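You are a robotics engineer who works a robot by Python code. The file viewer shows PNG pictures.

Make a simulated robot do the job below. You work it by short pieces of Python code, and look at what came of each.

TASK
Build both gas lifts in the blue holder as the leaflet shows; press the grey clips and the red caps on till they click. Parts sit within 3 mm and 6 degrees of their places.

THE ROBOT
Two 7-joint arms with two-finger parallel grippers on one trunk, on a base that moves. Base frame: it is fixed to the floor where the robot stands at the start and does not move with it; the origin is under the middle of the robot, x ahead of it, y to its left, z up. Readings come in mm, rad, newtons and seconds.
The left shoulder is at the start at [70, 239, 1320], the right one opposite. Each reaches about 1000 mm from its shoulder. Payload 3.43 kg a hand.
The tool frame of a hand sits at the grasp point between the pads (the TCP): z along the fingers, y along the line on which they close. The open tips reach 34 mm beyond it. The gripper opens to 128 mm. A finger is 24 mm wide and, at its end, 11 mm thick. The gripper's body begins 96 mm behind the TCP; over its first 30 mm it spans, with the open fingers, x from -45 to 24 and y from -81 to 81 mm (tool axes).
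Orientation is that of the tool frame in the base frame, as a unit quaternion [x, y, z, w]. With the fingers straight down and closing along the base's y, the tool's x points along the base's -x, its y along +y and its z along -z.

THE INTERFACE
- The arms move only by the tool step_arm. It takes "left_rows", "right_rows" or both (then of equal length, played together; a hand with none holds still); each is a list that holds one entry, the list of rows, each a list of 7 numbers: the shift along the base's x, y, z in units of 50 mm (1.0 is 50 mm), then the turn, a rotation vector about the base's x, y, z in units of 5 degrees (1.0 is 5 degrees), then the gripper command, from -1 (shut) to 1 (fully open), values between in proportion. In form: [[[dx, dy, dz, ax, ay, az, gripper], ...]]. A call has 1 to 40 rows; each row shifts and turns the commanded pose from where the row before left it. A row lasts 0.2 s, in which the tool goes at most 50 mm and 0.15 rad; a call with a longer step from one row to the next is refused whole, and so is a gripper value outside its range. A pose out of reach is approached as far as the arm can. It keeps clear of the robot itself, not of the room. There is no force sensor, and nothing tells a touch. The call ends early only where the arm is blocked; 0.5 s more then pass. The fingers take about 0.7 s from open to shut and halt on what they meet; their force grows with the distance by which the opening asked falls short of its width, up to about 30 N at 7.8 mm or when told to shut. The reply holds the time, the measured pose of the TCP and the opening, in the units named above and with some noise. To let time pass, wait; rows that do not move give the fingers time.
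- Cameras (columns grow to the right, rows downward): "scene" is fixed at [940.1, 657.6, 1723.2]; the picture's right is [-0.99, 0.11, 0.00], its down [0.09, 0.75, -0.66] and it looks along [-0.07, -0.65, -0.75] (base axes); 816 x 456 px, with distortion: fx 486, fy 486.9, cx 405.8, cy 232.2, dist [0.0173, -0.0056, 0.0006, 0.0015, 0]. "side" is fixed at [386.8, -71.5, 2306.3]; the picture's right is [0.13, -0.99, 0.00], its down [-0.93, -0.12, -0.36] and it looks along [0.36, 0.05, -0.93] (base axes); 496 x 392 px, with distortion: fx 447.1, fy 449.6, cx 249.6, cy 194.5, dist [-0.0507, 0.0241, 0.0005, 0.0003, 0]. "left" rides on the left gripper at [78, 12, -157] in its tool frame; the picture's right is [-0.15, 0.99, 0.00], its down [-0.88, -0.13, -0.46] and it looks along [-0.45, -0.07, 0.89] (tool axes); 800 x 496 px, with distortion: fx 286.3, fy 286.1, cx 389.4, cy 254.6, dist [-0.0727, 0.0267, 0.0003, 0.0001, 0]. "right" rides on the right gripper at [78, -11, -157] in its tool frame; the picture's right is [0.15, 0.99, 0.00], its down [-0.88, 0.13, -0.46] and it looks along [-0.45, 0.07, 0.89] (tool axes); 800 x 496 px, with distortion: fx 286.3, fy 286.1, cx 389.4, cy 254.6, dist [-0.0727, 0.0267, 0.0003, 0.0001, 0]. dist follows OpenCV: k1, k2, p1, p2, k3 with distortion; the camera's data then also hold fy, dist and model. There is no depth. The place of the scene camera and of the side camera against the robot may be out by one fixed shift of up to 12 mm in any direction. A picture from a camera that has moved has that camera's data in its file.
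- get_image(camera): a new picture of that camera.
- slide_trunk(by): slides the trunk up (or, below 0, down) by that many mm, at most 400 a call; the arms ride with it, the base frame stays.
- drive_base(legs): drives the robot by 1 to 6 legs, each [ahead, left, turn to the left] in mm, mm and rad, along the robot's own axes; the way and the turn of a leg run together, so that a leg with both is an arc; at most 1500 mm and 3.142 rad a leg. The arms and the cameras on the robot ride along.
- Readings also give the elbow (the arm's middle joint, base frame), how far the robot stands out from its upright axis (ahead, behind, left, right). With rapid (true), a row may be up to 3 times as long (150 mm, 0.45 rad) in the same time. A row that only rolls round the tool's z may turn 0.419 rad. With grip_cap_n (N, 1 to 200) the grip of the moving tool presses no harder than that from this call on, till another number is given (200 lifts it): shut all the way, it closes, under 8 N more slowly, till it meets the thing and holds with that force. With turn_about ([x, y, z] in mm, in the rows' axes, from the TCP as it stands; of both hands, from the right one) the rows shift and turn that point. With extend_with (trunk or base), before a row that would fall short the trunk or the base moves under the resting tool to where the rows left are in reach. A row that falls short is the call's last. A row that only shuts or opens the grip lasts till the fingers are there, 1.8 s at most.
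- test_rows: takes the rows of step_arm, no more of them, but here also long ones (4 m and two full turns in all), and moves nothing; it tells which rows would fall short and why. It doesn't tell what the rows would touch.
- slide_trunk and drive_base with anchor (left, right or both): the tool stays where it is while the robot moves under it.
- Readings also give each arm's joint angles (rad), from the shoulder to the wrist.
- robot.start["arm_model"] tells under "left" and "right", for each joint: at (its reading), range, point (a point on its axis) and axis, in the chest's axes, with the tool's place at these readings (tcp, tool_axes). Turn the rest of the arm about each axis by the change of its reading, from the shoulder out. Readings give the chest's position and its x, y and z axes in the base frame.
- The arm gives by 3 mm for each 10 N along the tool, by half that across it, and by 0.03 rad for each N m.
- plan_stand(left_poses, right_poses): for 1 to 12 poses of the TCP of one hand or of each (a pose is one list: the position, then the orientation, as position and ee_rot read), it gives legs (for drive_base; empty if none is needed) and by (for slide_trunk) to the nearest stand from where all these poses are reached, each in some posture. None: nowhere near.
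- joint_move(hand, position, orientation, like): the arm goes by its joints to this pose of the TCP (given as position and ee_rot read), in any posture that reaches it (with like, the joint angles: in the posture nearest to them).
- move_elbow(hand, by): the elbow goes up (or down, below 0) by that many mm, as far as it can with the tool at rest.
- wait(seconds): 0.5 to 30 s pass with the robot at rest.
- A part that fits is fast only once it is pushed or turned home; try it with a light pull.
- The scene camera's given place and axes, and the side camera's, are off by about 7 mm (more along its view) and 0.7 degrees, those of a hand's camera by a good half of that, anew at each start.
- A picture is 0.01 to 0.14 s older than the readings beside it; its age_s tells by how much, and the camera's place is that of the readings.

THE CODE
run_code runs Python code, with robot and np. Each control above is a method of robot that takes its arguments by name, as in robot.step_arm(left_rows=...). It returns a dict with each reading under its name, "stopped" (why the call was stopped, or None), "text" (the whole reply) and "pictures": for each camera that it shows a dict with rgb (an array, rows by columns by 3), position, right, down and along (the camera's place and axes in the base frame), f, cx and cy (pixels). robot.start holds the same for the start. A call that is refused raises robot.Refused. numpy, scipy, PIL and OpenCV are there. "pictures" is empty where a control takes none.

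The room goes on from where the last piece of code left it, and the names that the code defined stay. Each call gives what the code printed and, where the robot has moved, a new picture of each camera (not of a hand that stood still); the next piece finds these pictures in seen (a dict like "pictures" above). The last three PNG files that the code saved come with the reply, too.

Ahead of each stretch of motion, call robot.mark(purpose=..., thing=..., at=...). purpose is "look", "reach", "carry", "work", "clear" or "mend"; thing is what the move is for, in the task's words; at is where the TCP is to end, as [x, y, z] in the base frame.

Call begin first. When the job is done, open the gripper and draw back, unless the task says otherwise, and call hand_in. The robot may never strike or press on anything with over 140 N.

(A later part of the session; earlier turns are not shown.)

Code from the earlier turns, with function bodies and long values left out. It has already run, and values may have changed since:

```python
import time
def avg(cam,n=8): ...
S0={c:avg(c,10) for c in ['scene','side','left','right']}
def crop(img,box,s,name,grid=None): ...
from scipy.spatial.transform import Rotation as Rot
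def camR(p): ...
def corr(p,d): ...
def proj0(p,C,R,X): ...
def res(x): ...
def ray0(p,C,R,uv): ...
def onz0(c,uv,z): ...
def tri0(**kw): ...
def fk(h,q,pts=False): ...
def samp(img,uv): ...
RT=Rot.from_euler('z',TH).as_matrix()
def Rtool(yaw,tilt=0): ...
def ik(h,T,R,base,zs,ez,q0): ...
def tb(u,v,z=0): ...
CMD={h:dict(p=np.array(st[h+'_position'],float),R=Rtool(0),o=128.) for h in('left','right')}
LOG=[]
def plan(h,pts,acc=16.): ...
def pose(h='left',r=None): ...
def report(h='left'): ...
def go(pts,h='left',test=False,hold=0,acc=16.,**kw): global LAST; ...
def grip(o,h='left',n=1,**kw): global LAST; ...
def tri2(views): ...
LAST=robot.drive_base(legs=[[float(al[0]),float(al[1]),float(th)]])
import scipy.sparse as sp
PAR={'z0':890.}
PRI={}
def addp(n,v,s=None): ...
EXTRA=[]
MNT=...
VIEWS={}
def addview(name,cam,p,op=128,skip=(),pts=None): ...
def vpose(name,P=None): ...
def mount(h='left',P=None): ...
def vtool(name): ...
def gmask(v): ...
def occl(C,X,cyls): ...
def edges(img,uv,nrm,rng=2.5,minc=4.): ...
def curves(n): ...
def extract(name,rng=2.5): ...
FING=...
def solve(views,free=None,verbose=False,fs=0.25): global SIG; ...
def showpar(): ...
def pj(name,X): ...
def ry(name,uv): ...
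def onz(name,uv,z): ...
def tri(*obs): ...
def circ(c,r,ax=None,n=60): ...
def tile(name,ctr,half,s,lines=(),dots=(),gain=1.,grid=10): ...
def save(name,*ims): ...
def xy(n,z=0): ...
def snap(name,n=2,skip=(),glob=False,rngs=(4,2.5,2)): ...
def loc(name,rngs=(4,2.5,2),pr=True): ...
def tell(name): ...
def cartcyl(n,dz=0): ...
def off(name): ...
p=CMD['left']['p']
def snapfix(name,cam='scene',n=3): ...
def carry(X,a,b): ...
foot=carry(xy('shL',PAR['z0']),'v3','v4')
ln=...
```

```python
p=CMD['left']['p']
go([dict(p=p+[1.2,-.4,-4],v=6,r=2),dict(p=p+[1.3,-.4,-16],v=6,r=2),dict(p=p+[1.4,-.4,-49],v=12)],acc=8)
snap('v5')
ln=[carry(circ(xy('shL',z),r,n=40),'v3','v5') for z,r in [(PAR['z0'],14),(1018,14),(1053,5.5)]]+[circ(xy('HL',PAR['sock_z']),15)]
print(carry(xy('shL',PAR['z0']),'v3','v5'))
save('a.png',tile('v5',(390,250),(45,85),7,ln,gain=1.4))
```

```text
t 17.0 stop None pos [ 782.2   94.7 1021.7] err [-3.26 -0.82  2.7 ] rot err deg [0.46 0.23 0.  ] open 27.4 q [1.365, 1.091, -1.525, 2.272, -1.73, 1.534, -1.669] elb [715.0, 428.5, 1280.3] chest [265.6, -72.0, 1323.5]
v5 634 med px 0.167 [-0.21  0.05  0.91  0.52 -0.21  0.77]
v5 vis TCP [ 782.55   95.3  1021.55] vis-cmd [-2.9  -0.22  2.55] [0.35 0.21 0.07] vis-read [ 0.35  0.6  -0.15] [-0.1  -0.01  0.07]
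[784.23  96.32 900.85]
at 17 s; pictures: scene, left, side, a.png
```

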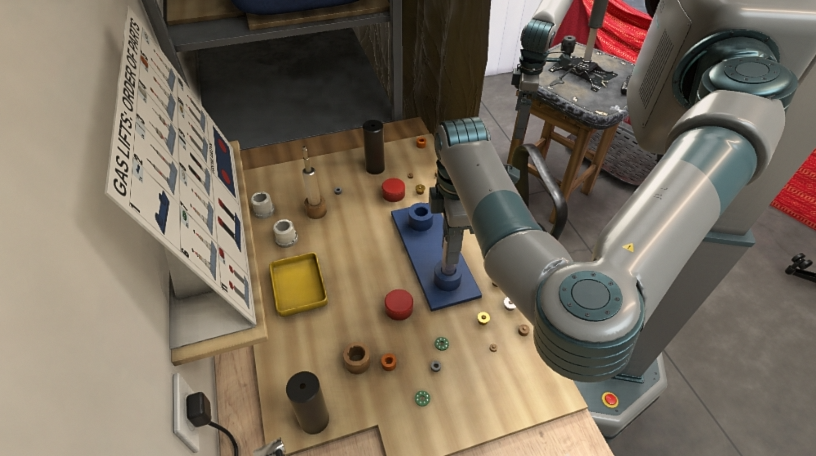

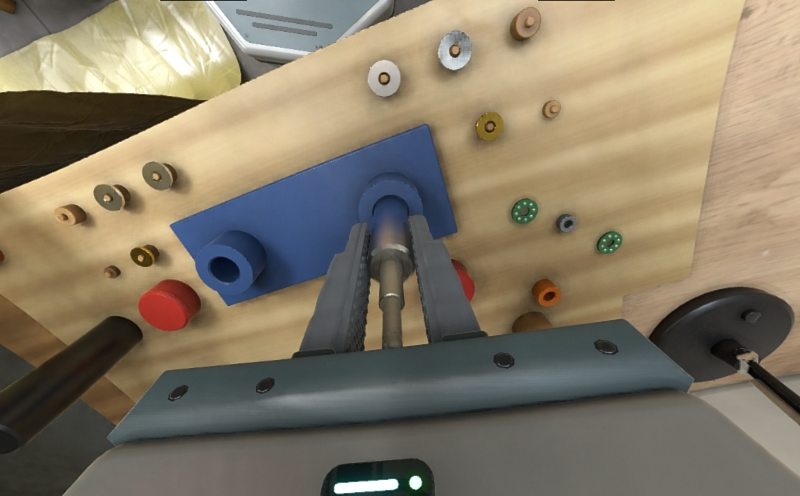

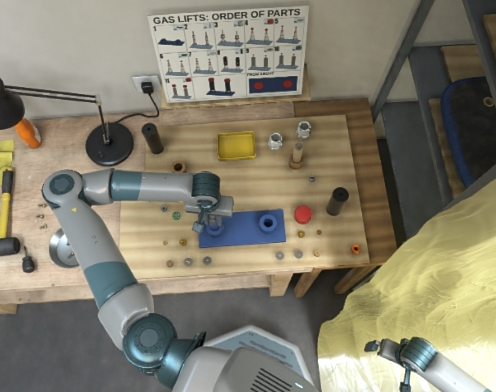

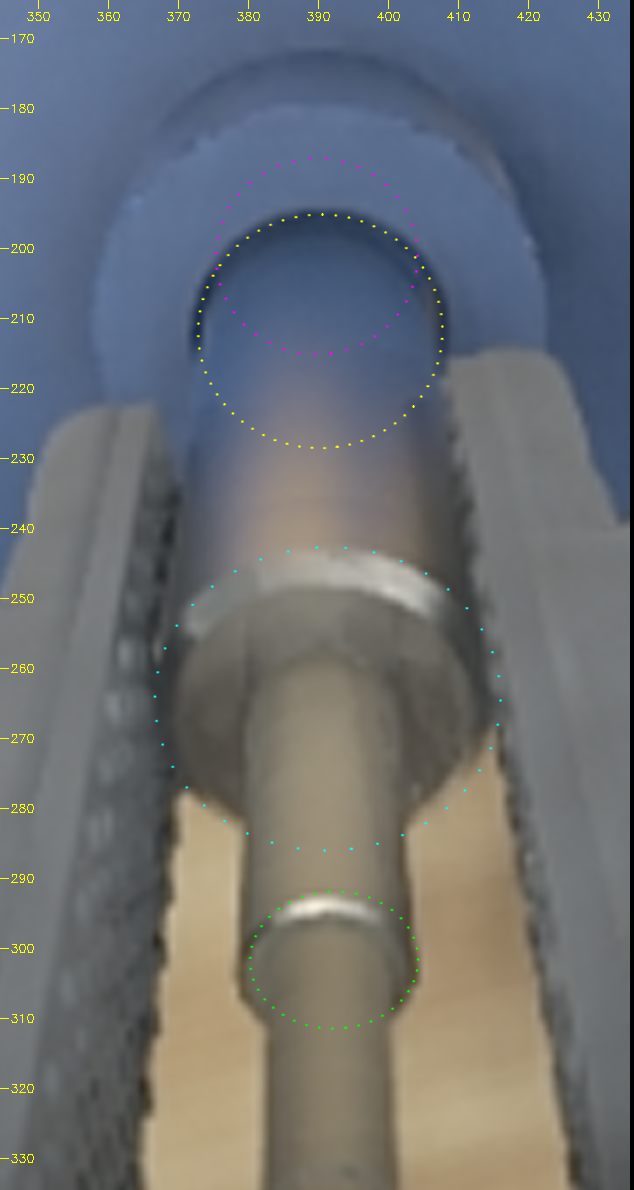

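```python
OFF=np.array([-2.6,.4,.3]); ROFF=Rot.from_rotvec(np.radians([.1,.3,.08])).as_matrix()
def W(p,yaw=None,tilt=0,**k):
    d=dict(p=np.array(p,float)-OFF,**k)
    if yaw is not None: d['R']=ROFF.T@Rtool(yaw,tilt)
    return d
robot.mark(purpose='clear',thing='left gas cartridge',at=[860,96,1045])
grip(56)
robot.mark(purpose='reach',thing='right gas cartridge',at=[1055,-140,1010])
go([W(xy('HL',1050)+[85,0,0],0,o=64,v=30,r=45),W(xy('shR',1022)+[-85,0,0],o=64,r=45),W(xy('shR',1010),o=50,v=25)])
EXTRA[:]=cartcyl('shR')+cartcyl('HL',12)
snap('v6')
ln=[circ(xy('shR',z),r,n=40) for z,r in [(921,14),(1018,14),(1053,5.5)]]
save('a.png',tile('v6',(390,262),(60,92),7,ln))
```

```text
t 17.8 stop None pos [ 782.3   95.1 1019.9] err [-3.16 -0.42  0.9 ] rot err deg [0.   0.34 0.11] open 56.0 q [1.36, 1.094, -1.525, 2.272, -1.733, 1.524, -1.672] elb [716.4, 426.1, 1276.8] chest [265.4, -73.1, 1323.3]
t 22.1 stop None pos [1054.9 -142.7 1008.8] err [-2.4  -1.94 -0.9 ] rot err deg [-0.13  0.19  0.08] open 49.7 q [1.452, 0.298, -1.529, 0.942, -1.669, 1.501, -2.208] elb [824.4, 111.7, 1269.9] chest [265.7, -74.8, 1319.7]
v6 160 med px 0.267 [-0.42  1.13 -1.57 -2.82 -2.96  2.94]
v6 vis TCP [1055.   -141.28 1011.06] vis-cmd [-2.3  -0.52  1.36] [-0.12 -0.07 -0.01] vis-read [0.1  1.42 2.26] [ 0.01 -0.25 -0.09]
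at 22 s; pictures: scene, left, side, a.png
```

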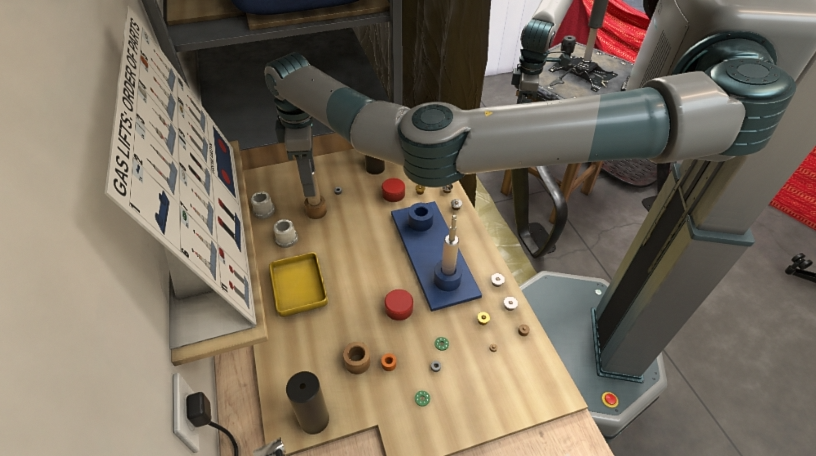

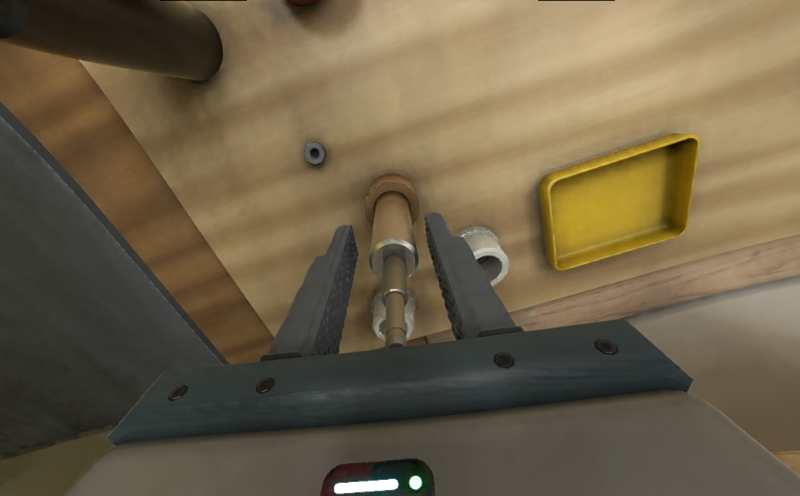

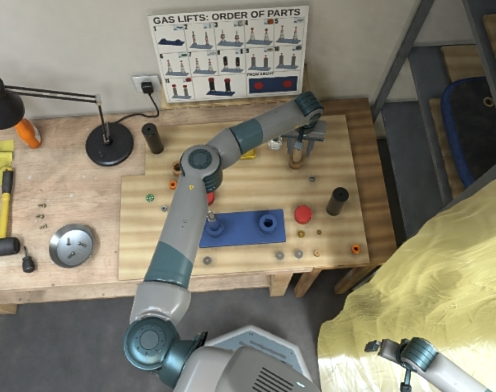

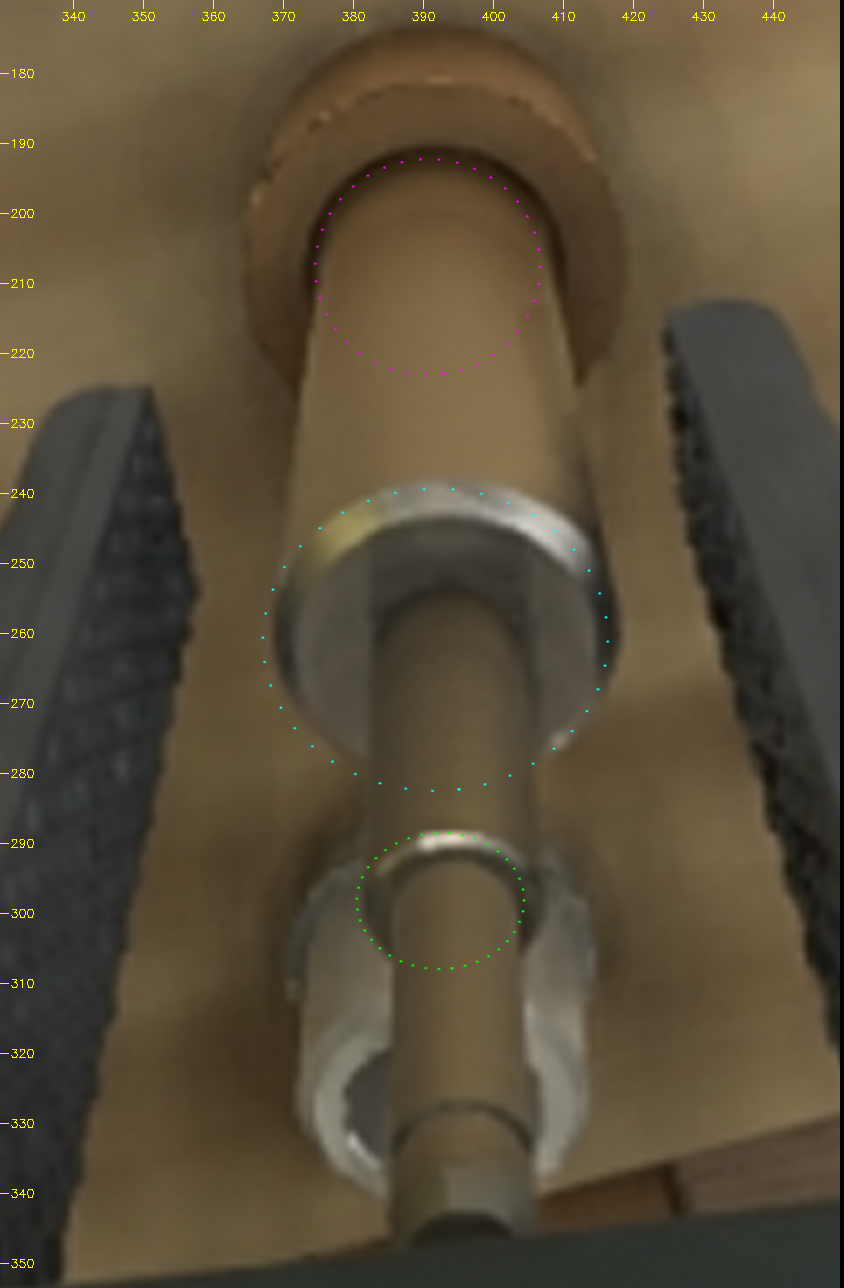

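```python
def nudge_grip(d,o1,o=0,n=1,**kw):
    global LAST
    rows=[[float(x) for x in np.r_[np.array(d)/50,0,0,0,o1/64-1]]]+[[0,0,0,0,0,0,o/64-1]]*n
    LAST=robot.step_arm(left_rows=[rows],**kw); CMD['left']['p']=CMD['left']['p']+d; CMD['left']['o']=o; LOG.append((dict(CMD['left']),LAST)); report()
nudge_grip(np.array([0,1.6,0]),42)
snap('v7')
ln=[circ(xy('shR',z),r,n=40) for z,r in [(921,14),(1018,14),(1053,5.5)]]
save('a.png',tile('v7',(390,262),(60,92),7,ln))
```

```text
t 23.0 stop None pos [1054.9 -140.6 1009.1] err [-2.4  -1.44 -0.6 ] rot err deg [-0.13  0.3   0.08] open 27.2 q [1.452, 0.302, -1.529, 0.941, -1.667, 1.501, -2.213] elb [826.4, 112.3, 1270.3] chest [265.6, -75.0, 1319.7]
v7 176 med px 0.275 [ 1.21  0.14 -0.13 -1.93 -1.4   4.98]
v7 vis TCP [1056.21 -140.18 1009.89] vis-cmd [-1.09 -1.02  0.19] [-0.1   0.1  -0.22] vis-read [1.31 0.42 0.79] [ 0.03 -0.2  -0.3 ]
at 23 s; pictures: scene, left, side, a.png
```

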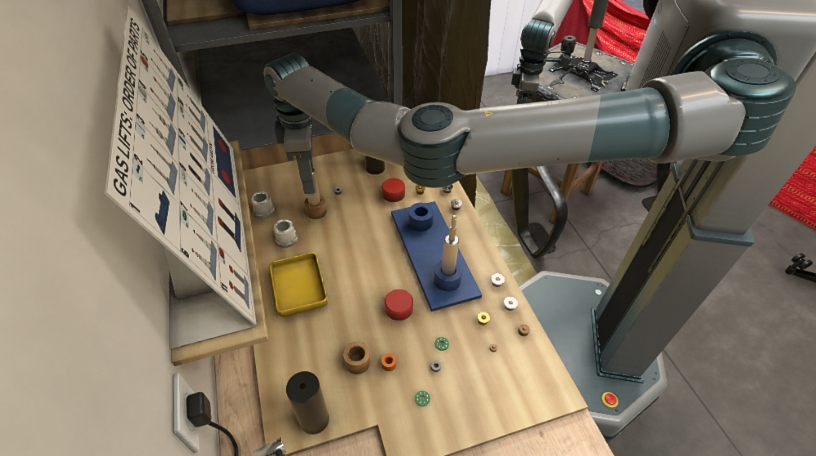

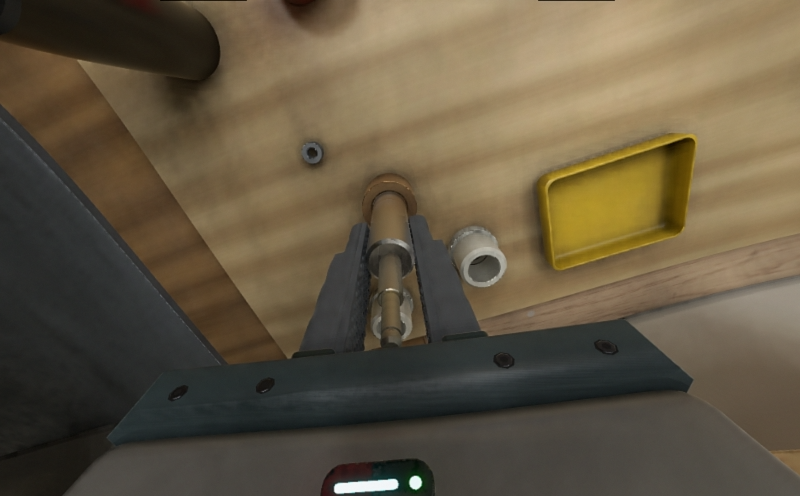

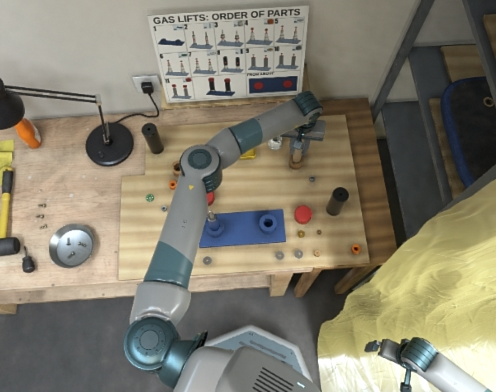

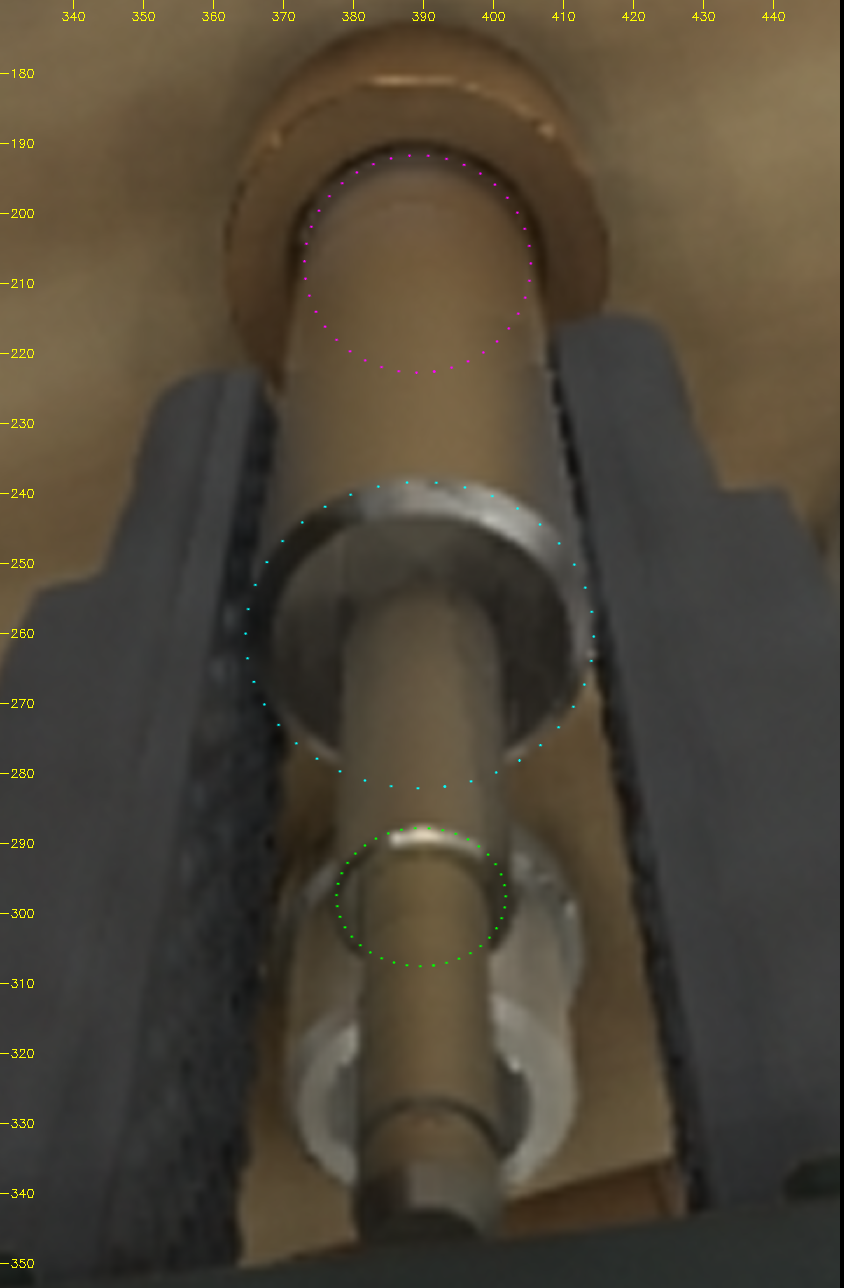

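```python
robot.mark(purpose='carry',thing='right gas cartridge',at=[818,-71,1021])
OFF=np.array([-2.5,-.1,-.5])
p=CMD['left']['p']; tgt=xy('HR')+[1.3,.2,0]
go([dict(p=p+[0,0,85],v=25,r=40),W(tgt+[0,0,1093],r=20),W(tgt+[0,0,1066],v=20)])
EXTRA[:]=cartcyl('HL',12)+[(PAR['HR_x'],PAR['HR_y'],17,947,1140)]
snap('v8'); snapfix('c8')
foot=carry(xy('shR',PAR['z0']),'v7','v8'); print('foot',foot,foot-xy('HR',PAR['sock_z']))
ln=[carry(circ(xy('shR',z),r,n=40),'v7','v8') for z,r in [(PAR['z0'],14),(1018,14),(1053,5.5)]]+[circ(xy('HR',PAR['sock_z']),15)]
save('a.png',tile('v8',(390,250),(45,85),7,ln,gain=1.4),tile('c8',xy('HR',960),(25,40),14,ln,gain=1.4))
```

```text
t 25.9 stop None pos [ 818.6  -68.7 1067.3] err [-1.77  1.56  0.8 ] rot err deg [-0.01  0.3   0.08] open 27.2 q [1.478, 0.677, -1.504, 2.039, -1.637, 1.607, -1.496] elb [804.7, 271.5, 1293.2] chest [268.7, -73.3, 1323.1]
v8 651 med px 0.217 [-0.33 -0.16  1.82 -3.33 -1.5   1.56]
v8 vis TCP [ 818.35  -68.35 1065.47] vis-cmd [-2.02  1.91 -1.03] [-0.1  -0.08  0.1 ] vis-read [-0.25  0.35 -1.83] [-0.09 -0.38  0.02]
foot [817.22 -68.55 944.72] [0.65 2.01 8.55]
at 26 s; pictures: scene, left, side, a.png
```

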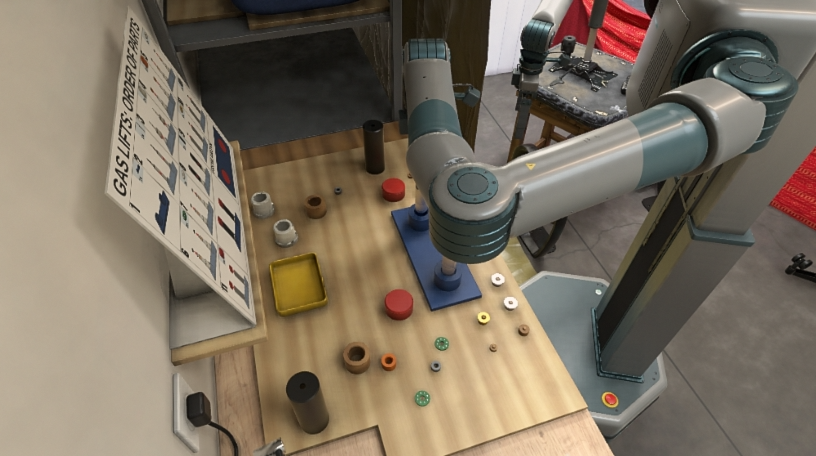

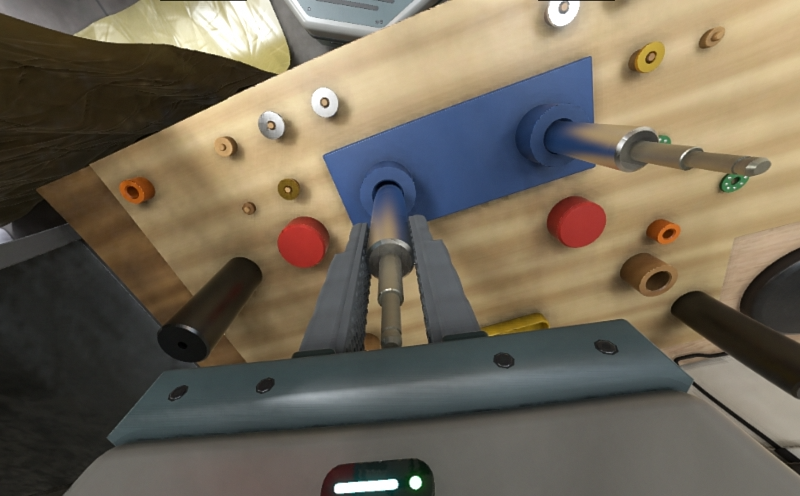

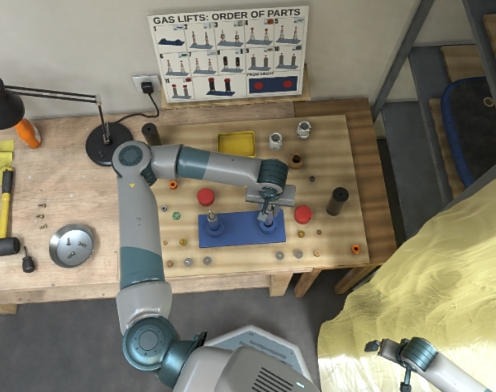

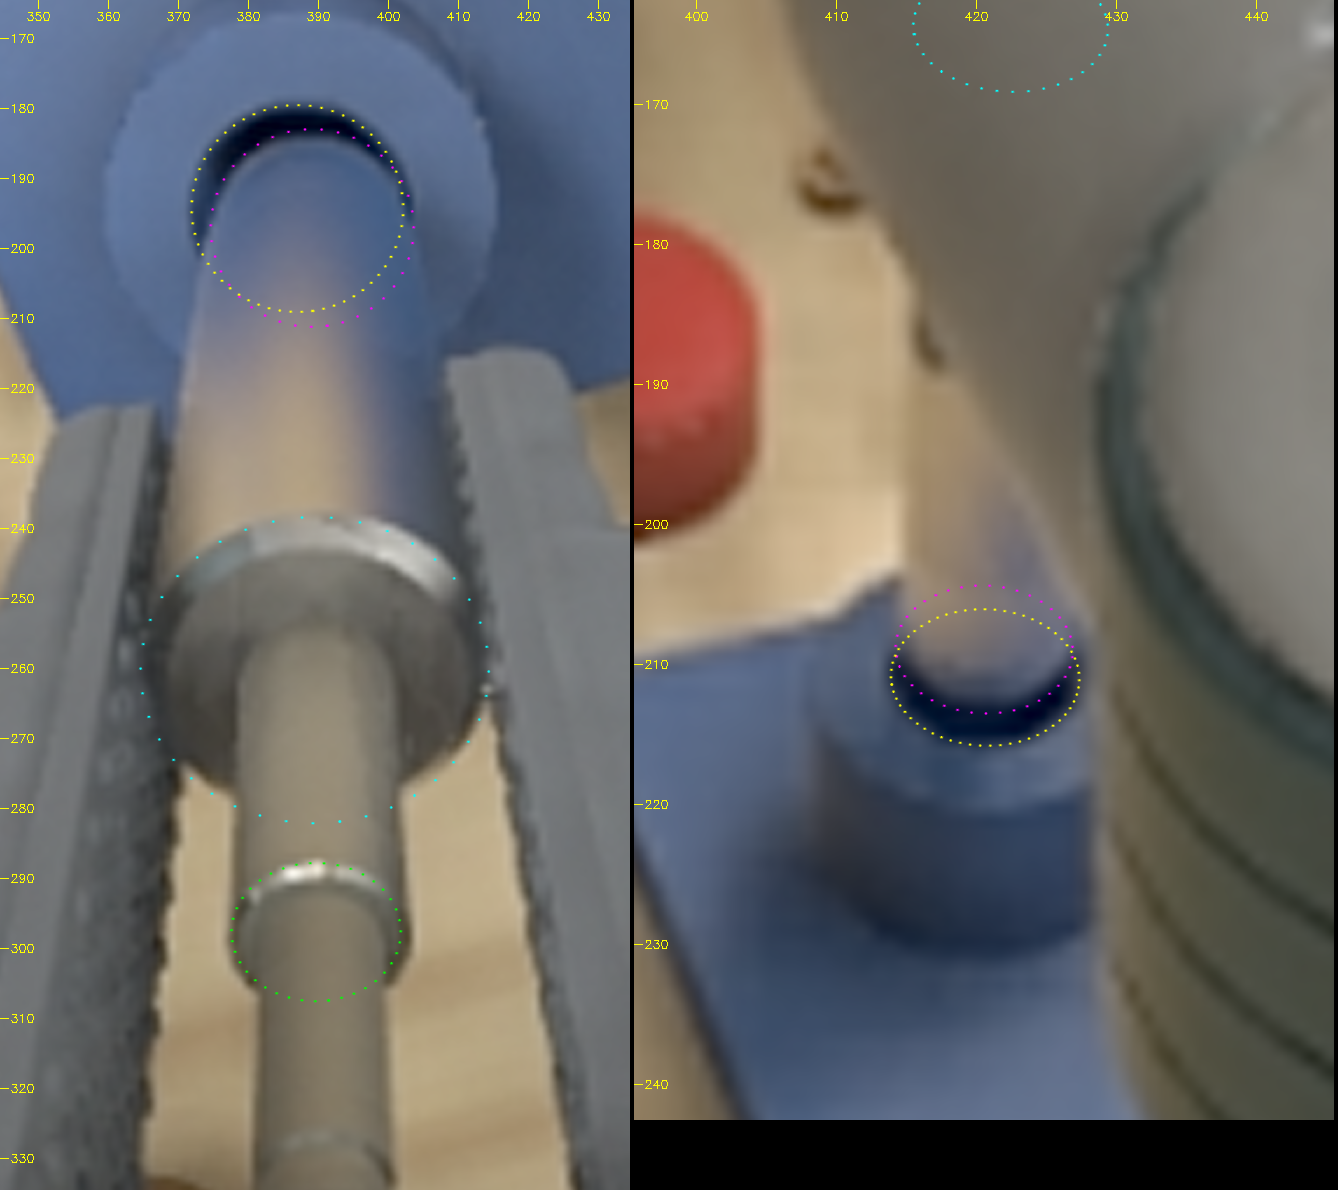

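```python
p=CMD['left']['p']
go([dict(p=p+[-.7,-1.7,-3],v=6,r=2),dict(p=p+[-.7,-1.7,-15],v=6,r=2),dict(p=p+[-.7,-1.7,-46],v=12)],acc=8)
snap('v9')
def glob(it=2,vs=None):
    vs=vs or [n for n in VIEWS if n[0]!='c']
    for i in range(it):
        for n in vs: extract(n,2)
        solve(vs,verbose=i==it-1)
    showpar()
t=time.time(); glob(); print(time.time()-t)
for n in VIEWS: tell(n)
ln=[carry(circ(xy('shR',z),r,n=40),'v7','v9') for z,r in [(PAR['z0'],14),(1018,14),(1053,5.5)]]+[circ(xy('HR',PAR['sock_z']),15)]
print(carry(xy('shR',PAR['z0']),'v7','v9'))
save('a.png',tile('v9',(390,250),(45,85),7,ln,gain=1.4),tile('v7',(478,258),(38,38),11,gain=1.2))
ln=[circ(xy('HL',z+11.7),r,n=40) for z,r in [(1018,14),(1053,5.5),(1075,3.9),(1082.5,3)]]
save('b.png',tile('v8',(692,156),(85,30),9,ln))
```

```text
t 27.9 stop None pos [ 818.   -70.8 1020.9] err [-1.67  1.16  0.4 ] rot err deg [0.21 0.19 0.08] open 27.2 q [1.41, 0.665, -1.541, 2.016, -1.719, 1.564, -1.504] elb [801.1, 269.0, 1269.0] chest [268.3, -72.9, 1323.1]
v9 619 med px 0.214 [-0.42  0.77  0.66 -1.99  0.18  0.97]
v9 vis TCP [ 818.83  -71.01 1020.85] vis-cmd [-0.85  0.94  0.35] [0.2  0.07 0.07] vis-read [ 0.83 -0.21 -0.05] [-0.02 -0.11 -0.01]
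sscene 712 med px 0.146 [0 0 0 0 0 0]
sside 489 med px 0.141 [0 0 0 0 0 0]
sleft 315 med px 0.124 [ 0.11 -0.36  0.26  1.2   0.17 -2.05]
sright 168 med px 0.132 [ 0.09 -0.02 -0.33  0.77 -1.34 -1.64]
v1 714 med px 0.171 [ 0.91 -0.72 -1.03 -0.83  0.51 -1.23]
v2 507 med px 0.162 [-0.4  -0.42  0.21  0.89 -0.59  1.87]
v3 409 med px 0.156 [-0.11  0.29 -1.38  1.05  0.59  0.46]
v4 674 med px 0.155 [-0.99  0.86  1.09  1.56  1.93 -0.78]
v5 634 med px 0.155 [-0.05 -0.06  0.76  1.26  0.08 -0.11]
v6 159 med px 0.206 [-1.14  0.83 -0.78 -1.1  -2.23  1.44]
v7 177 med px 0.21 [ 1.19  0.02 -0.25 -0.56 -0.06  1.88]
v8 649 med px 0.144 [-0.09 -0.13  1.3  -2.11 -1.15  0.89]
v9 618 med px 0.156 [-0.3   0.46  0.13 -1.89  0.76  0.08]
scene [ 4.94  9.41 -5.97 -0.02  0.13 -0.09]
side [ 1.07  2.44 14.1  -0.18 -0.24  0.07]
left [-1.19 -2.7   6.83 -0.05  0.26  0.09]
right [ 5.75 -0.25 -1.85  0.3  -0.38 -0.23]
{'z0': 889.52, 'sock_r': 27.56, 'sock_z': 936.91, 'sock_h': 15.24, 'cap_r': 28.05, 'cap_z': 915.84, 'orange_r': 13.43, 'orange_z': 906.03, 'orange_h': 6.33, 'green_r': 13.49, 'green_z': 892.47, 'green_h': 5.0, 'clip_r': 8.75, 'clip_z': 897.37, 'clip_h': 4.3, 'steel_r': 13.09, 'steel_z': 904.01, 'brass_r': 11.91, 'brass_z': 903.49, 'tube_r': 24.27, 'tube_z': 1021.6, 'tube_h': 4.0, 'sleeve_r': 22.0, 'sleeve_z': 934.37, 'sleeve_h': 14.31, 'cup_r': 23.31, 'cup_z': 920.0, 'plate_z': 900.2, 'steel_b': 901.2, 'brass_b': 901.45, 'fw': 11.44}
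{'HL': (783.2, 96.7), 'HR': (816.2, -70.0), 'capL': (888.7, 145.5), 'capR': (867.9, -179.7), 'oL': (919.4, 263.0), 'oR': (775.9, -357.2), 'g1': (816.6, 233.2), 'g2': (867.5, 333.4), 'cL': (834.6, 278.2), 'cR': (1001.6, -201.3), 'sL1': (679.4, 106.8), 'sL2': (667.7, 165.6), 'sR1': (724.3, -118.7), 'sR2': (736.0, -177.8), 'bL': (728.5, 192.7), 'bR': (802.7, -179.7), 'tL': (1053.9, 347.6), 'tR': (905.3, -279.4), 'w1': (1119.7, -61.9), 'w2': (1176.2, -155.9), 'shL': (976.2, 252.1), 'shR': (1053.7, -140.1)}
48.52725791931152
Traceback (most recent call last):
  File "code29", line 12, in <module>
    for n in VIEWS: tell(n)
                    ~~~~^^^
  File "code19", line 10, in tell
    v=VIEWS[name]; T,R=vtool(name)
                       ~~~~~^^^^^^
  File "code16", line 36, in vtool
    C,R=vpose(name); Cm,Rm=mount(VIEWS[name]['cam']); Rt=R@Rm.T; return C-Rt@Cm,Rt
                           ~~~~~^^^^^^^^^^^^^^^^^^^^
  File "code16", line 33, in mount
    P=P or PAR; d=np.array([P[f'{h}{k}'] for k in range(6)]); C,R=MNT[h]; U,_,Vt=np.linalg.svd(R); R=U@Vt
                                                                  ~~~^^^
KeyError: 'scene'
at 28 s; pictures: scene, left, side
```

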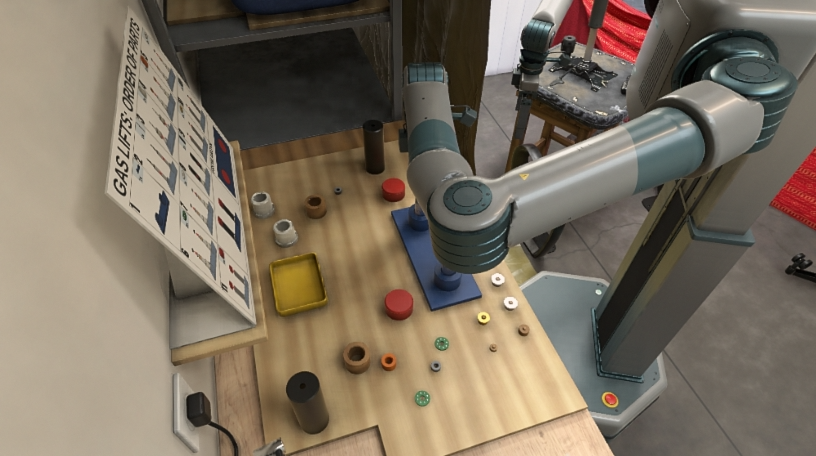

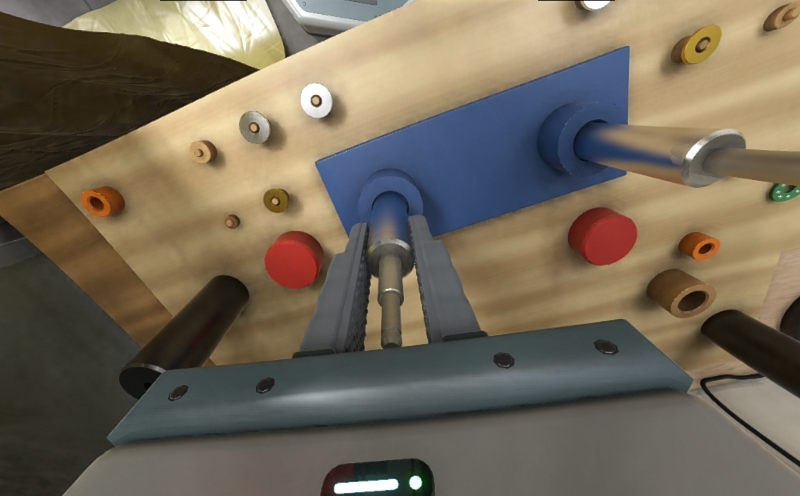

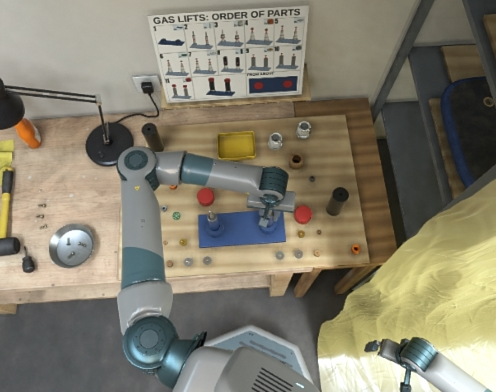

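```python
def solve(views,free=None,verbose=False,fs=0.25,iters=8):
    global SIG
    keys=list(PAR); ix={k:i for i,k in enumerate(keys)}; x=np.array([PAR[k] for k in keys]); pk={}; N=len(keys)
    for nme in views:
        E=VIEWS[nme]['E']; cat=lambda f:np.concatenate([np.broadcast_to(f(e),len(e['w'])) for e in E])
        pk[nme]=dict(d=np.concatenate([e['d'] for e in E]),w=cat(lambda e:e['w']*e['c']),side=cat(lambda e:e['side']),I=np.stack([cat(lambda e:ix[e['n']+'_x']),cat(lambda e:ix[e['n']+'_y']),cat(lambda e:ix[e['z']]),cat(lambda e:ix[e['r']])],1))
    fi=np.array([ix[k] for k in keys if (free(k) if free else not(k.rsplit('_',1)[0] in VIEWS and k.rsplit('_',1)[0] not in views))])
    pi=np.array([ix[k] for k in PRI]); pm=np.array([v[0] for v in PRI.values()]); ps=np.array([v[1] for v in PRI.values()])
    def er(p,dc,k,O):
        C,R=corr(p,dc); d=k['d']@R.T; c=O[:,:2]-C[:2]
        a=np.linalg.norm(d[:,:2]*((O[:,2]-C[2])/d[:,2])[:,None]-c,axis=1)
        b=abs(d[:,0]*c[:,1]-d[:,1]*c[:,0])/np.linalg.norm(d[:,:2],axis=1)
        return (np.where(k['side'],b,a)-O[:,3])*k['w']
    eps=np.array([1e-3]*3+[1e-6]*3); med={}
    for it in range(iters):
        H=np.zeros((N,N)); g=np.zeros(N); H[pi,pi]+=1/ps**2; g[pi]+=(x[pi]-pm)/ps**2
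        def small(fun,ks):
            I=np.array([ix[k] for k in ks]); y=x[I].copy(); r=fun(y); J=np.stack([(fun(y+1e-6*np.eye(len(I))[j])-r)/1e-6 for j in range(len(I))],1)
            H[np.ix_(I,I)]+=J.T@J; g[I]+=J.T@r
        for nme in views:
            v=VIEWS[nme]; k=pk[nme]; ck=[f"{v['cam']}{j}" for j in range(6)]+([f'{nme}_{j}' for j in range(6)] if v['cam'] in MNT else [])
            ci=np.array([ix[c] for c in ck]); dc=x[ci].reshape(-1,6).sum(0); O=x[k['I']]; r=er(v['p'],dc,k,O); n=len(r); med[nme]=(n,np.median(abs(r)))
            Jc=np.stack([(er(v['p'],dc+eps[j]*np.eye(6)[j],k,O)-r)/eps[j] for j in range(6)],1)
            Jo=np.stack([(er(v['p'],dc,k,O+1e-3*np.eye(4)[j])-r)/1e-3 for j in range(4)],1)
            w=np.sqrt(1/(1+(r/fs)**2))*.5/fs
            J=sp.csr_matrix(((np.hstack([np.tile(Jc,len(ci)//6),Jo])*w[:,None]).ravel(),(np.repeat(np.arange(n),len(ci)+4),np.hstack([np.tile(ci,(n,1)),k['I']]).ravel())),shape=(n,N))
            H+=(J.T@J).toarray(); g+=J.T@(r*w)
            for n_,uv in v['pts'].items():
                small(lambda y:(proj0(v['p'],*corr(v['p'],y[3:].reshape(-1,6).sum(0)),y[:3])[0]-uv)/.4,[n_+'_x',n_+'_y','plate_z']+ck)
        if free is None:
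            for h in FING:
                small(lambda y:(proj0(S0[h],*mount(h,{f'{h}{j}':y[j] for j in range(6)}),[(a*y[6],b*64,34) for _,a,b in FING[h]])-np.array([u for u,_,_ in FING[h]])).ravel()/.4,[f'{h}{j}' for j in range(6)]+['fw'])
        Hf=H[np.ix_(fi,fi)]+1e-6*np.eye(len(fi)); x[fi]-=np.linalg.solve(Hf,g[fi])
    PAR.update(zip(keys,map(float,x))); SIG=dict(zip([keys[i] for i in fi],np.sqrt(np.diag(np.linalg.inv(Hf)))))
    if verbose:
        for nme in views: print(nme,med[nme][0],'med px %.3f'%med[nme][1],np.array([PAR.get(f'{nme}_{k}',0)*(1 if k<3 else 1000) for k in range(6)]))
t=time.time(); glob(3); print(time.time()-t,SIG['z0'],SIG['left2'],SIG['left0'],SIG['left3'])
for n in VIEWS:
    if 'cmd' in VIEWS[n]: tell(n)
ln=[carry(circ(xy('shR',z),r,n=40),'v7','v9') for z,r in [(PAR['z0'],14),(1018,14),(1053,5.5)]]+[circ(xy('HR',PAR['sock_z']),15)]
print(carry(xy('shR',PAR['z0']),'v7','v9'),carry(xy('shL',PAR['z0']),'v3','v5'))
save('a.png',tile('v9',(390,250),(45,85),7,ln,gain=1.4),tile('v7',(478,258),(38,38),11,gain=1.2))
ln=[circ(xy('HL',z+11.7),r,n=40) for z,r in [(1018,14),(1053,5.5),(1075,3.9),(1082.5,3)]]
save('b.png',tile('v8',(692,156),(85,30),9,ln))
```

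```text
sscene 711 med px 0.144 [0 0 0 0 0 0]
sside 487 med px 0.141 [0 0 0 0 0 0]
sleft 316 med px 0.128 [ 0.11 -0.35  0.26  1.21  0.17 -2.  ]
sright 169 med px 0.120 [ 0.09  0.01 -0.33  0.76 -1.34 -1.62]
v1 714 med px 0.169 [ 0.91 -0.73 -1.05 -0.86  0.52 -1.25]
v2 509 med px 0.164 [-0.41 -0.46  0.23  0.84 -0.58  1.84]
v3 410 med px 0.157 [-0.12  0.29 -1.37  1.07  0.6   0.47]
v4 674 med px 0.160 [-0.96  0.85  1.09  1.56  1.86 -0.76]
v5 636 med px 0.155 [-0.03 -0.08  0.75  1.21  0.04 -0.1 ]
v6 160 med px 0.208 [-1.15  0.85 -0.77 -1.07 -2.25  1.43]
v7 177 med px 0.210 [ 1.18  0.01 -0.24 -0.57 -0.04  1.87]
v8 652 med px 0.143 [-0.12 -0.07  1.28 -1.93 -1.1   0.88]
v9 621 med px 0.155 [-0.32  0.44  0.12 -1.96  0.79  0.08]
scene [ 4.98  9.39 -5.96 -0.02  0.13 -0.08]
side [ 0.93  2.46 14.02 -0.18 -0.23  0.07]
left [-1.18 -2.69  6.83 -0.05  0.26  0.08]
right [ 5.77 -0.23 -1.85  0.31 -0.38 -0.23]
{'z0': 889.52, 'sock_r': 27.55, 'sock_z': 936.94, 'sock_h': 15.28, 'cap_r': 28.05, 'cap_z': 915.82, 'orange_r': 13.43, 'orange_z': 906.03, 'orange_h': 6.33, 'green_r': 13.49, 'green_z': 892.47, 'green_h': 5.0, 'clip_r': 8.75, 'clip_z': 897.38, 'clip_h': 4.31, 'steel_r': 13.09, 'steel_z': 903.97, 'brass_r': 11.98, 'brass_z': 903.43, 'tube_r': 24.27, 'tube_z': 1021.61, 'tube_h': 3.99, 'sleeve_r': 22.0, 'sleeve_z': 934.36, 'sleeve_h': 14.31, 'cup_r': 23.31, 'cup_z': 920.0, 'plate_z': 900.17, 'steel_b': 901.21, 'brass_b': 901.4, 'fw': 11.44}
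{'HL': (783.2, 96.7), 'HR': (816.2, -70.0), 'capL': (888.7, 145.5), 'capR': (867.9, -179.7), 'oL': (919.4, 263.0), 'oR': (775.9, -357.2), 'g1': (816.6, 233.2), 'g2': (867.5, 333.4), 'cL': (834.6, 278.2), 'cR': (1001.6, -201.3), 'sL1': (679.4, 106.8), 'sL2': (667.7, 165.6), 'sR1': (724.3, -118.8), 'sR2': (736.0, -177.8), 'bL': (728.5, 192.6), 'bR': (802.6, -179.7), 'tL': (1053.8, 347.6), 'tR': (905.3, -279.4), 'w1': (1119.7, -61.9), 'w2': (1176.2, -156.0), 'shL': (976.2, 252.1), 'shR': (1053.7, -140.1)}
8.39182734489441 0.656119137002218 0.40936411946379636 0.23382064554051968 0.0008092746743818707
v2 vis TCP [ 975.08  252.05 1125.4 ] vis-cmd [-1.92  1.05  0.4 ] [-0.01  0.14  0.1 ] vis-read [-0.32  0.75 -1.1 ] [ 0.11 -0.09 -0.02]
v3 vis TCP [ 975.12  251.5  1010.02] vis-cmd [-3.6   0.38  0.49] [0.12 0.45 0.04] vis-read [-1.38 -0.2   0.12] [ 0.    0.1  -0.07]
v4 vis TCP [ 780.47   96.8  1066.81] vis-cmd [-3.59  0.89 -1.19] [0.11 0.36 0.19] vis-read [-0.03  1.4  -1.29] [-0.01  0.01 -0.04]
v5 vis TCP [ 782.29   95.57 1021.58] vis-cmd [-3.16  0.05  2.58] [0.35 0.26 0.13] vis-read [ 0.09  0.87 -0.12] [-0.11  0.03  0.13]
v6 vis TCP [1054.76 -141.85 1010.09] vis-cmd [-2.54 -1.09  0.39] [-0.11  0.03  0.08] vis-read [-0.14  0.85  1.29] [ 0.02 -0.15  0.  ]
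v7 vis TCP [1055.88 -139.92 1009.82] vis-cmd [-1.42 -0.76  0.12] [-0.1   0.18 -0.03] vis-read [0.98 0.68 0.72] [ 0.03 -0.12 -0.11]
v8 vis TCP [ 818.02  -68.02 1065.87] vis-cmd [-2.35  2.24 -0.63] [-0.09  0.    0.14] vis-read [-0.58  0.68 -1.43] [-0.07 -0.3   0.06]
v9 vis TCP [ 818.32  -70.73 1021.18] vis-cmd [-1.36  1.22  0.68] [0.21 0.07 0.13] vis-read [0.32 0.07 0.28] [-0.01 -0.11  0.05]
[816.37 -70.28 900.87] [783.76  96.7  901.08]
at 28 s; pictures: a.png, b.png
```

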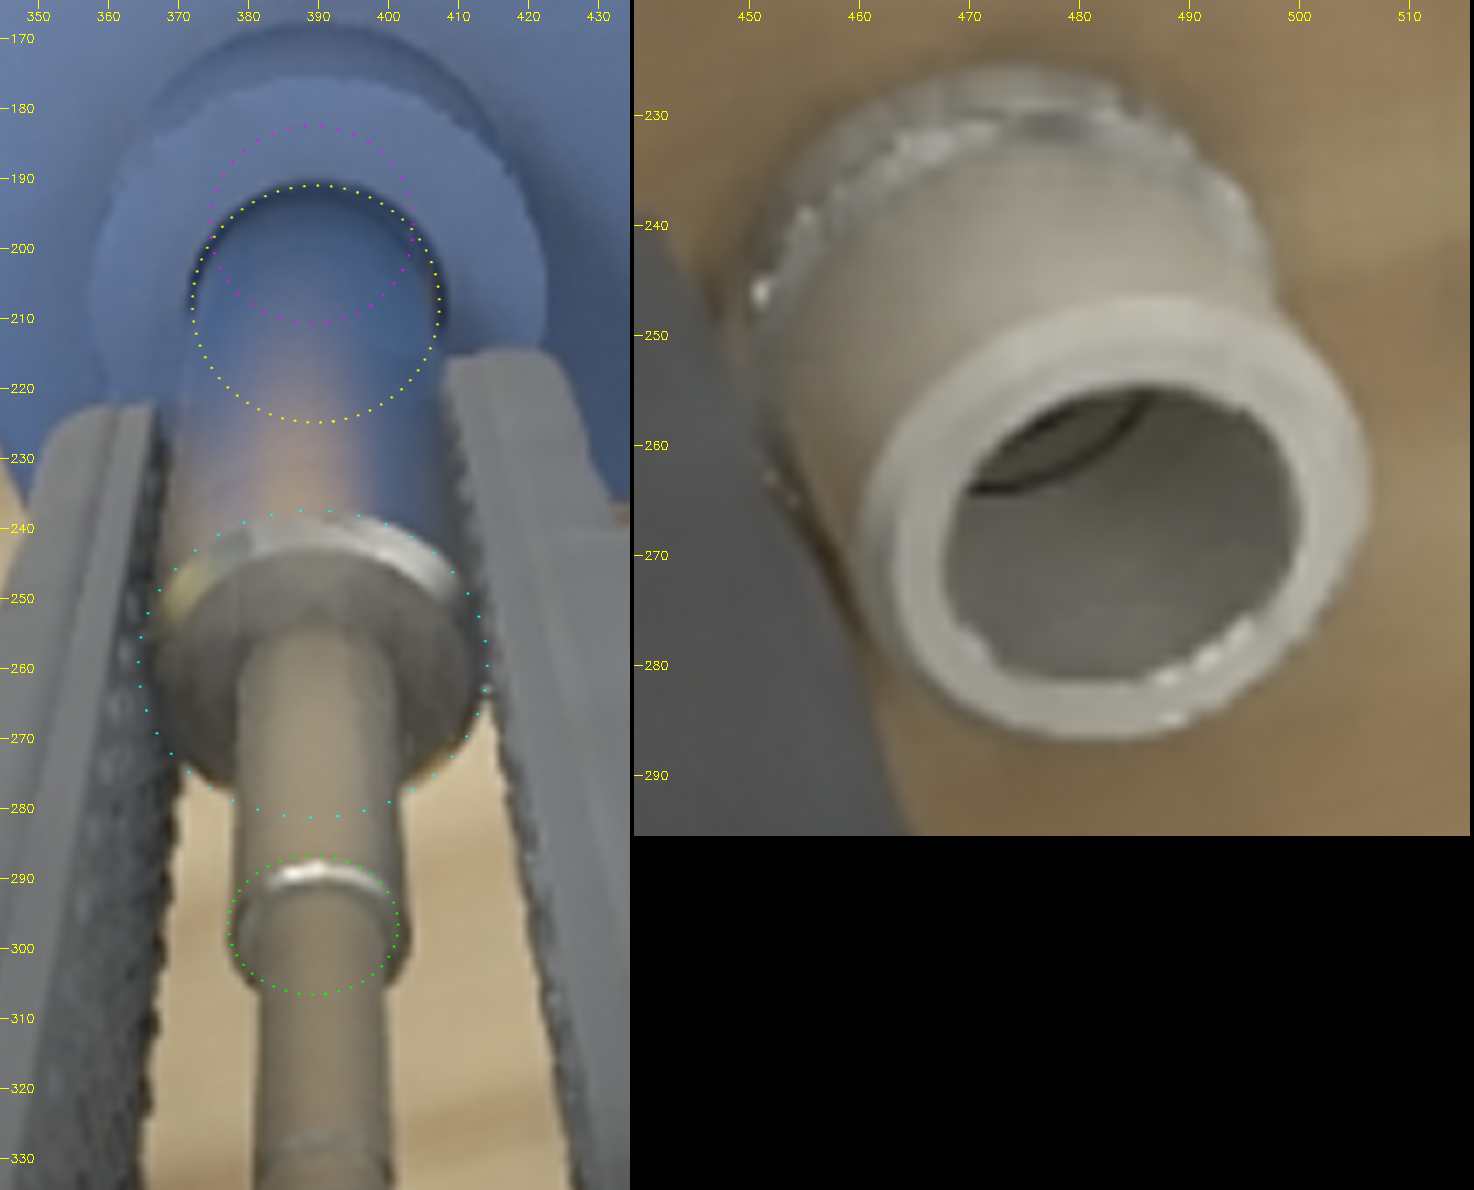

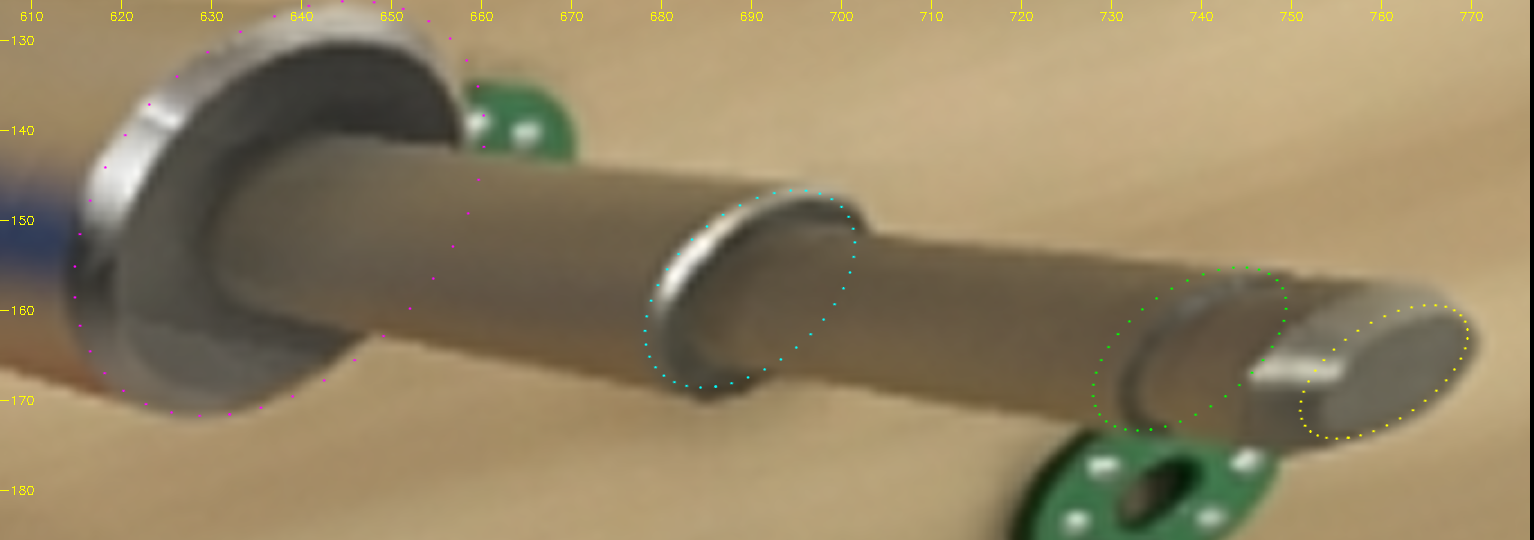

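```python
def WG(G,gz,yaw,tilt,**k):
    R=Rtool(yaw,tilt); return W(np.array(G,float)-gz*R[:,2],yaw,tilt,**k)
OFF=np.array([-2.,-.5,0.]); ROFF=Rot.from_rotvec(np.radians([0,.15,.08])).as_matrix()
Z0=PAR['z0']
def test_seq(pts):
    global CMD
    rows=[]; c=CMD['left']; p,R=c['p'],c['R']
    for w in pts:
        R2=w.get('R',R); rows.append([float(x) for x in np.r_[(w['p']-p)/50,np.degrees(Rot.from_matrix(R2@R.T).as_rotvec())/5,0]]); p,R=w['p'],R2
    print(robot.test_rows(left_rows=[rows])['text'])
test_seq([W(xy('HR',1045)+[85,0,0],0),WG(xy('w1',Z0+95)+[-15,-3,0],26,11,12),WG(xy('w1',Z0+33),26,11,12),WG(xy('w1',Z0+80)+[-60,0,0],26,11,12),WG(xy('HL',1150),26,11,12),WG(xy('HL',975),26,11,12),WG(xy('HL',1130),26,11,12),WG(xy('w2',Z0+90)+[-50,0,0],24,0,30),WG(xy('w2',Z0+30),24,0,30),WG(xy('w2',Z0+90)+[-80,0,0],24,0,30),WG(xy('HR',1150),24,-15,30),WG(xy('HR',967),24,-15,30)])
print(tri(('sside',(161.5,108.5)),('sscene',(267,337)))[0]@RT,tri(('sside',(310,99)),('sscene',(239,141)),('v2',(64,455)))[0]@RT, xy('w1')@RT,xy('w2')@RT)
```

```text
every row is in reach
[1131.55   82.07 1090.28] [1131.68 -378.87 1098.54] [1086.63 -277.23    0.  ] [1123.85 -380.47    0.  ]
at 28 s; pictures: scene, side
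```

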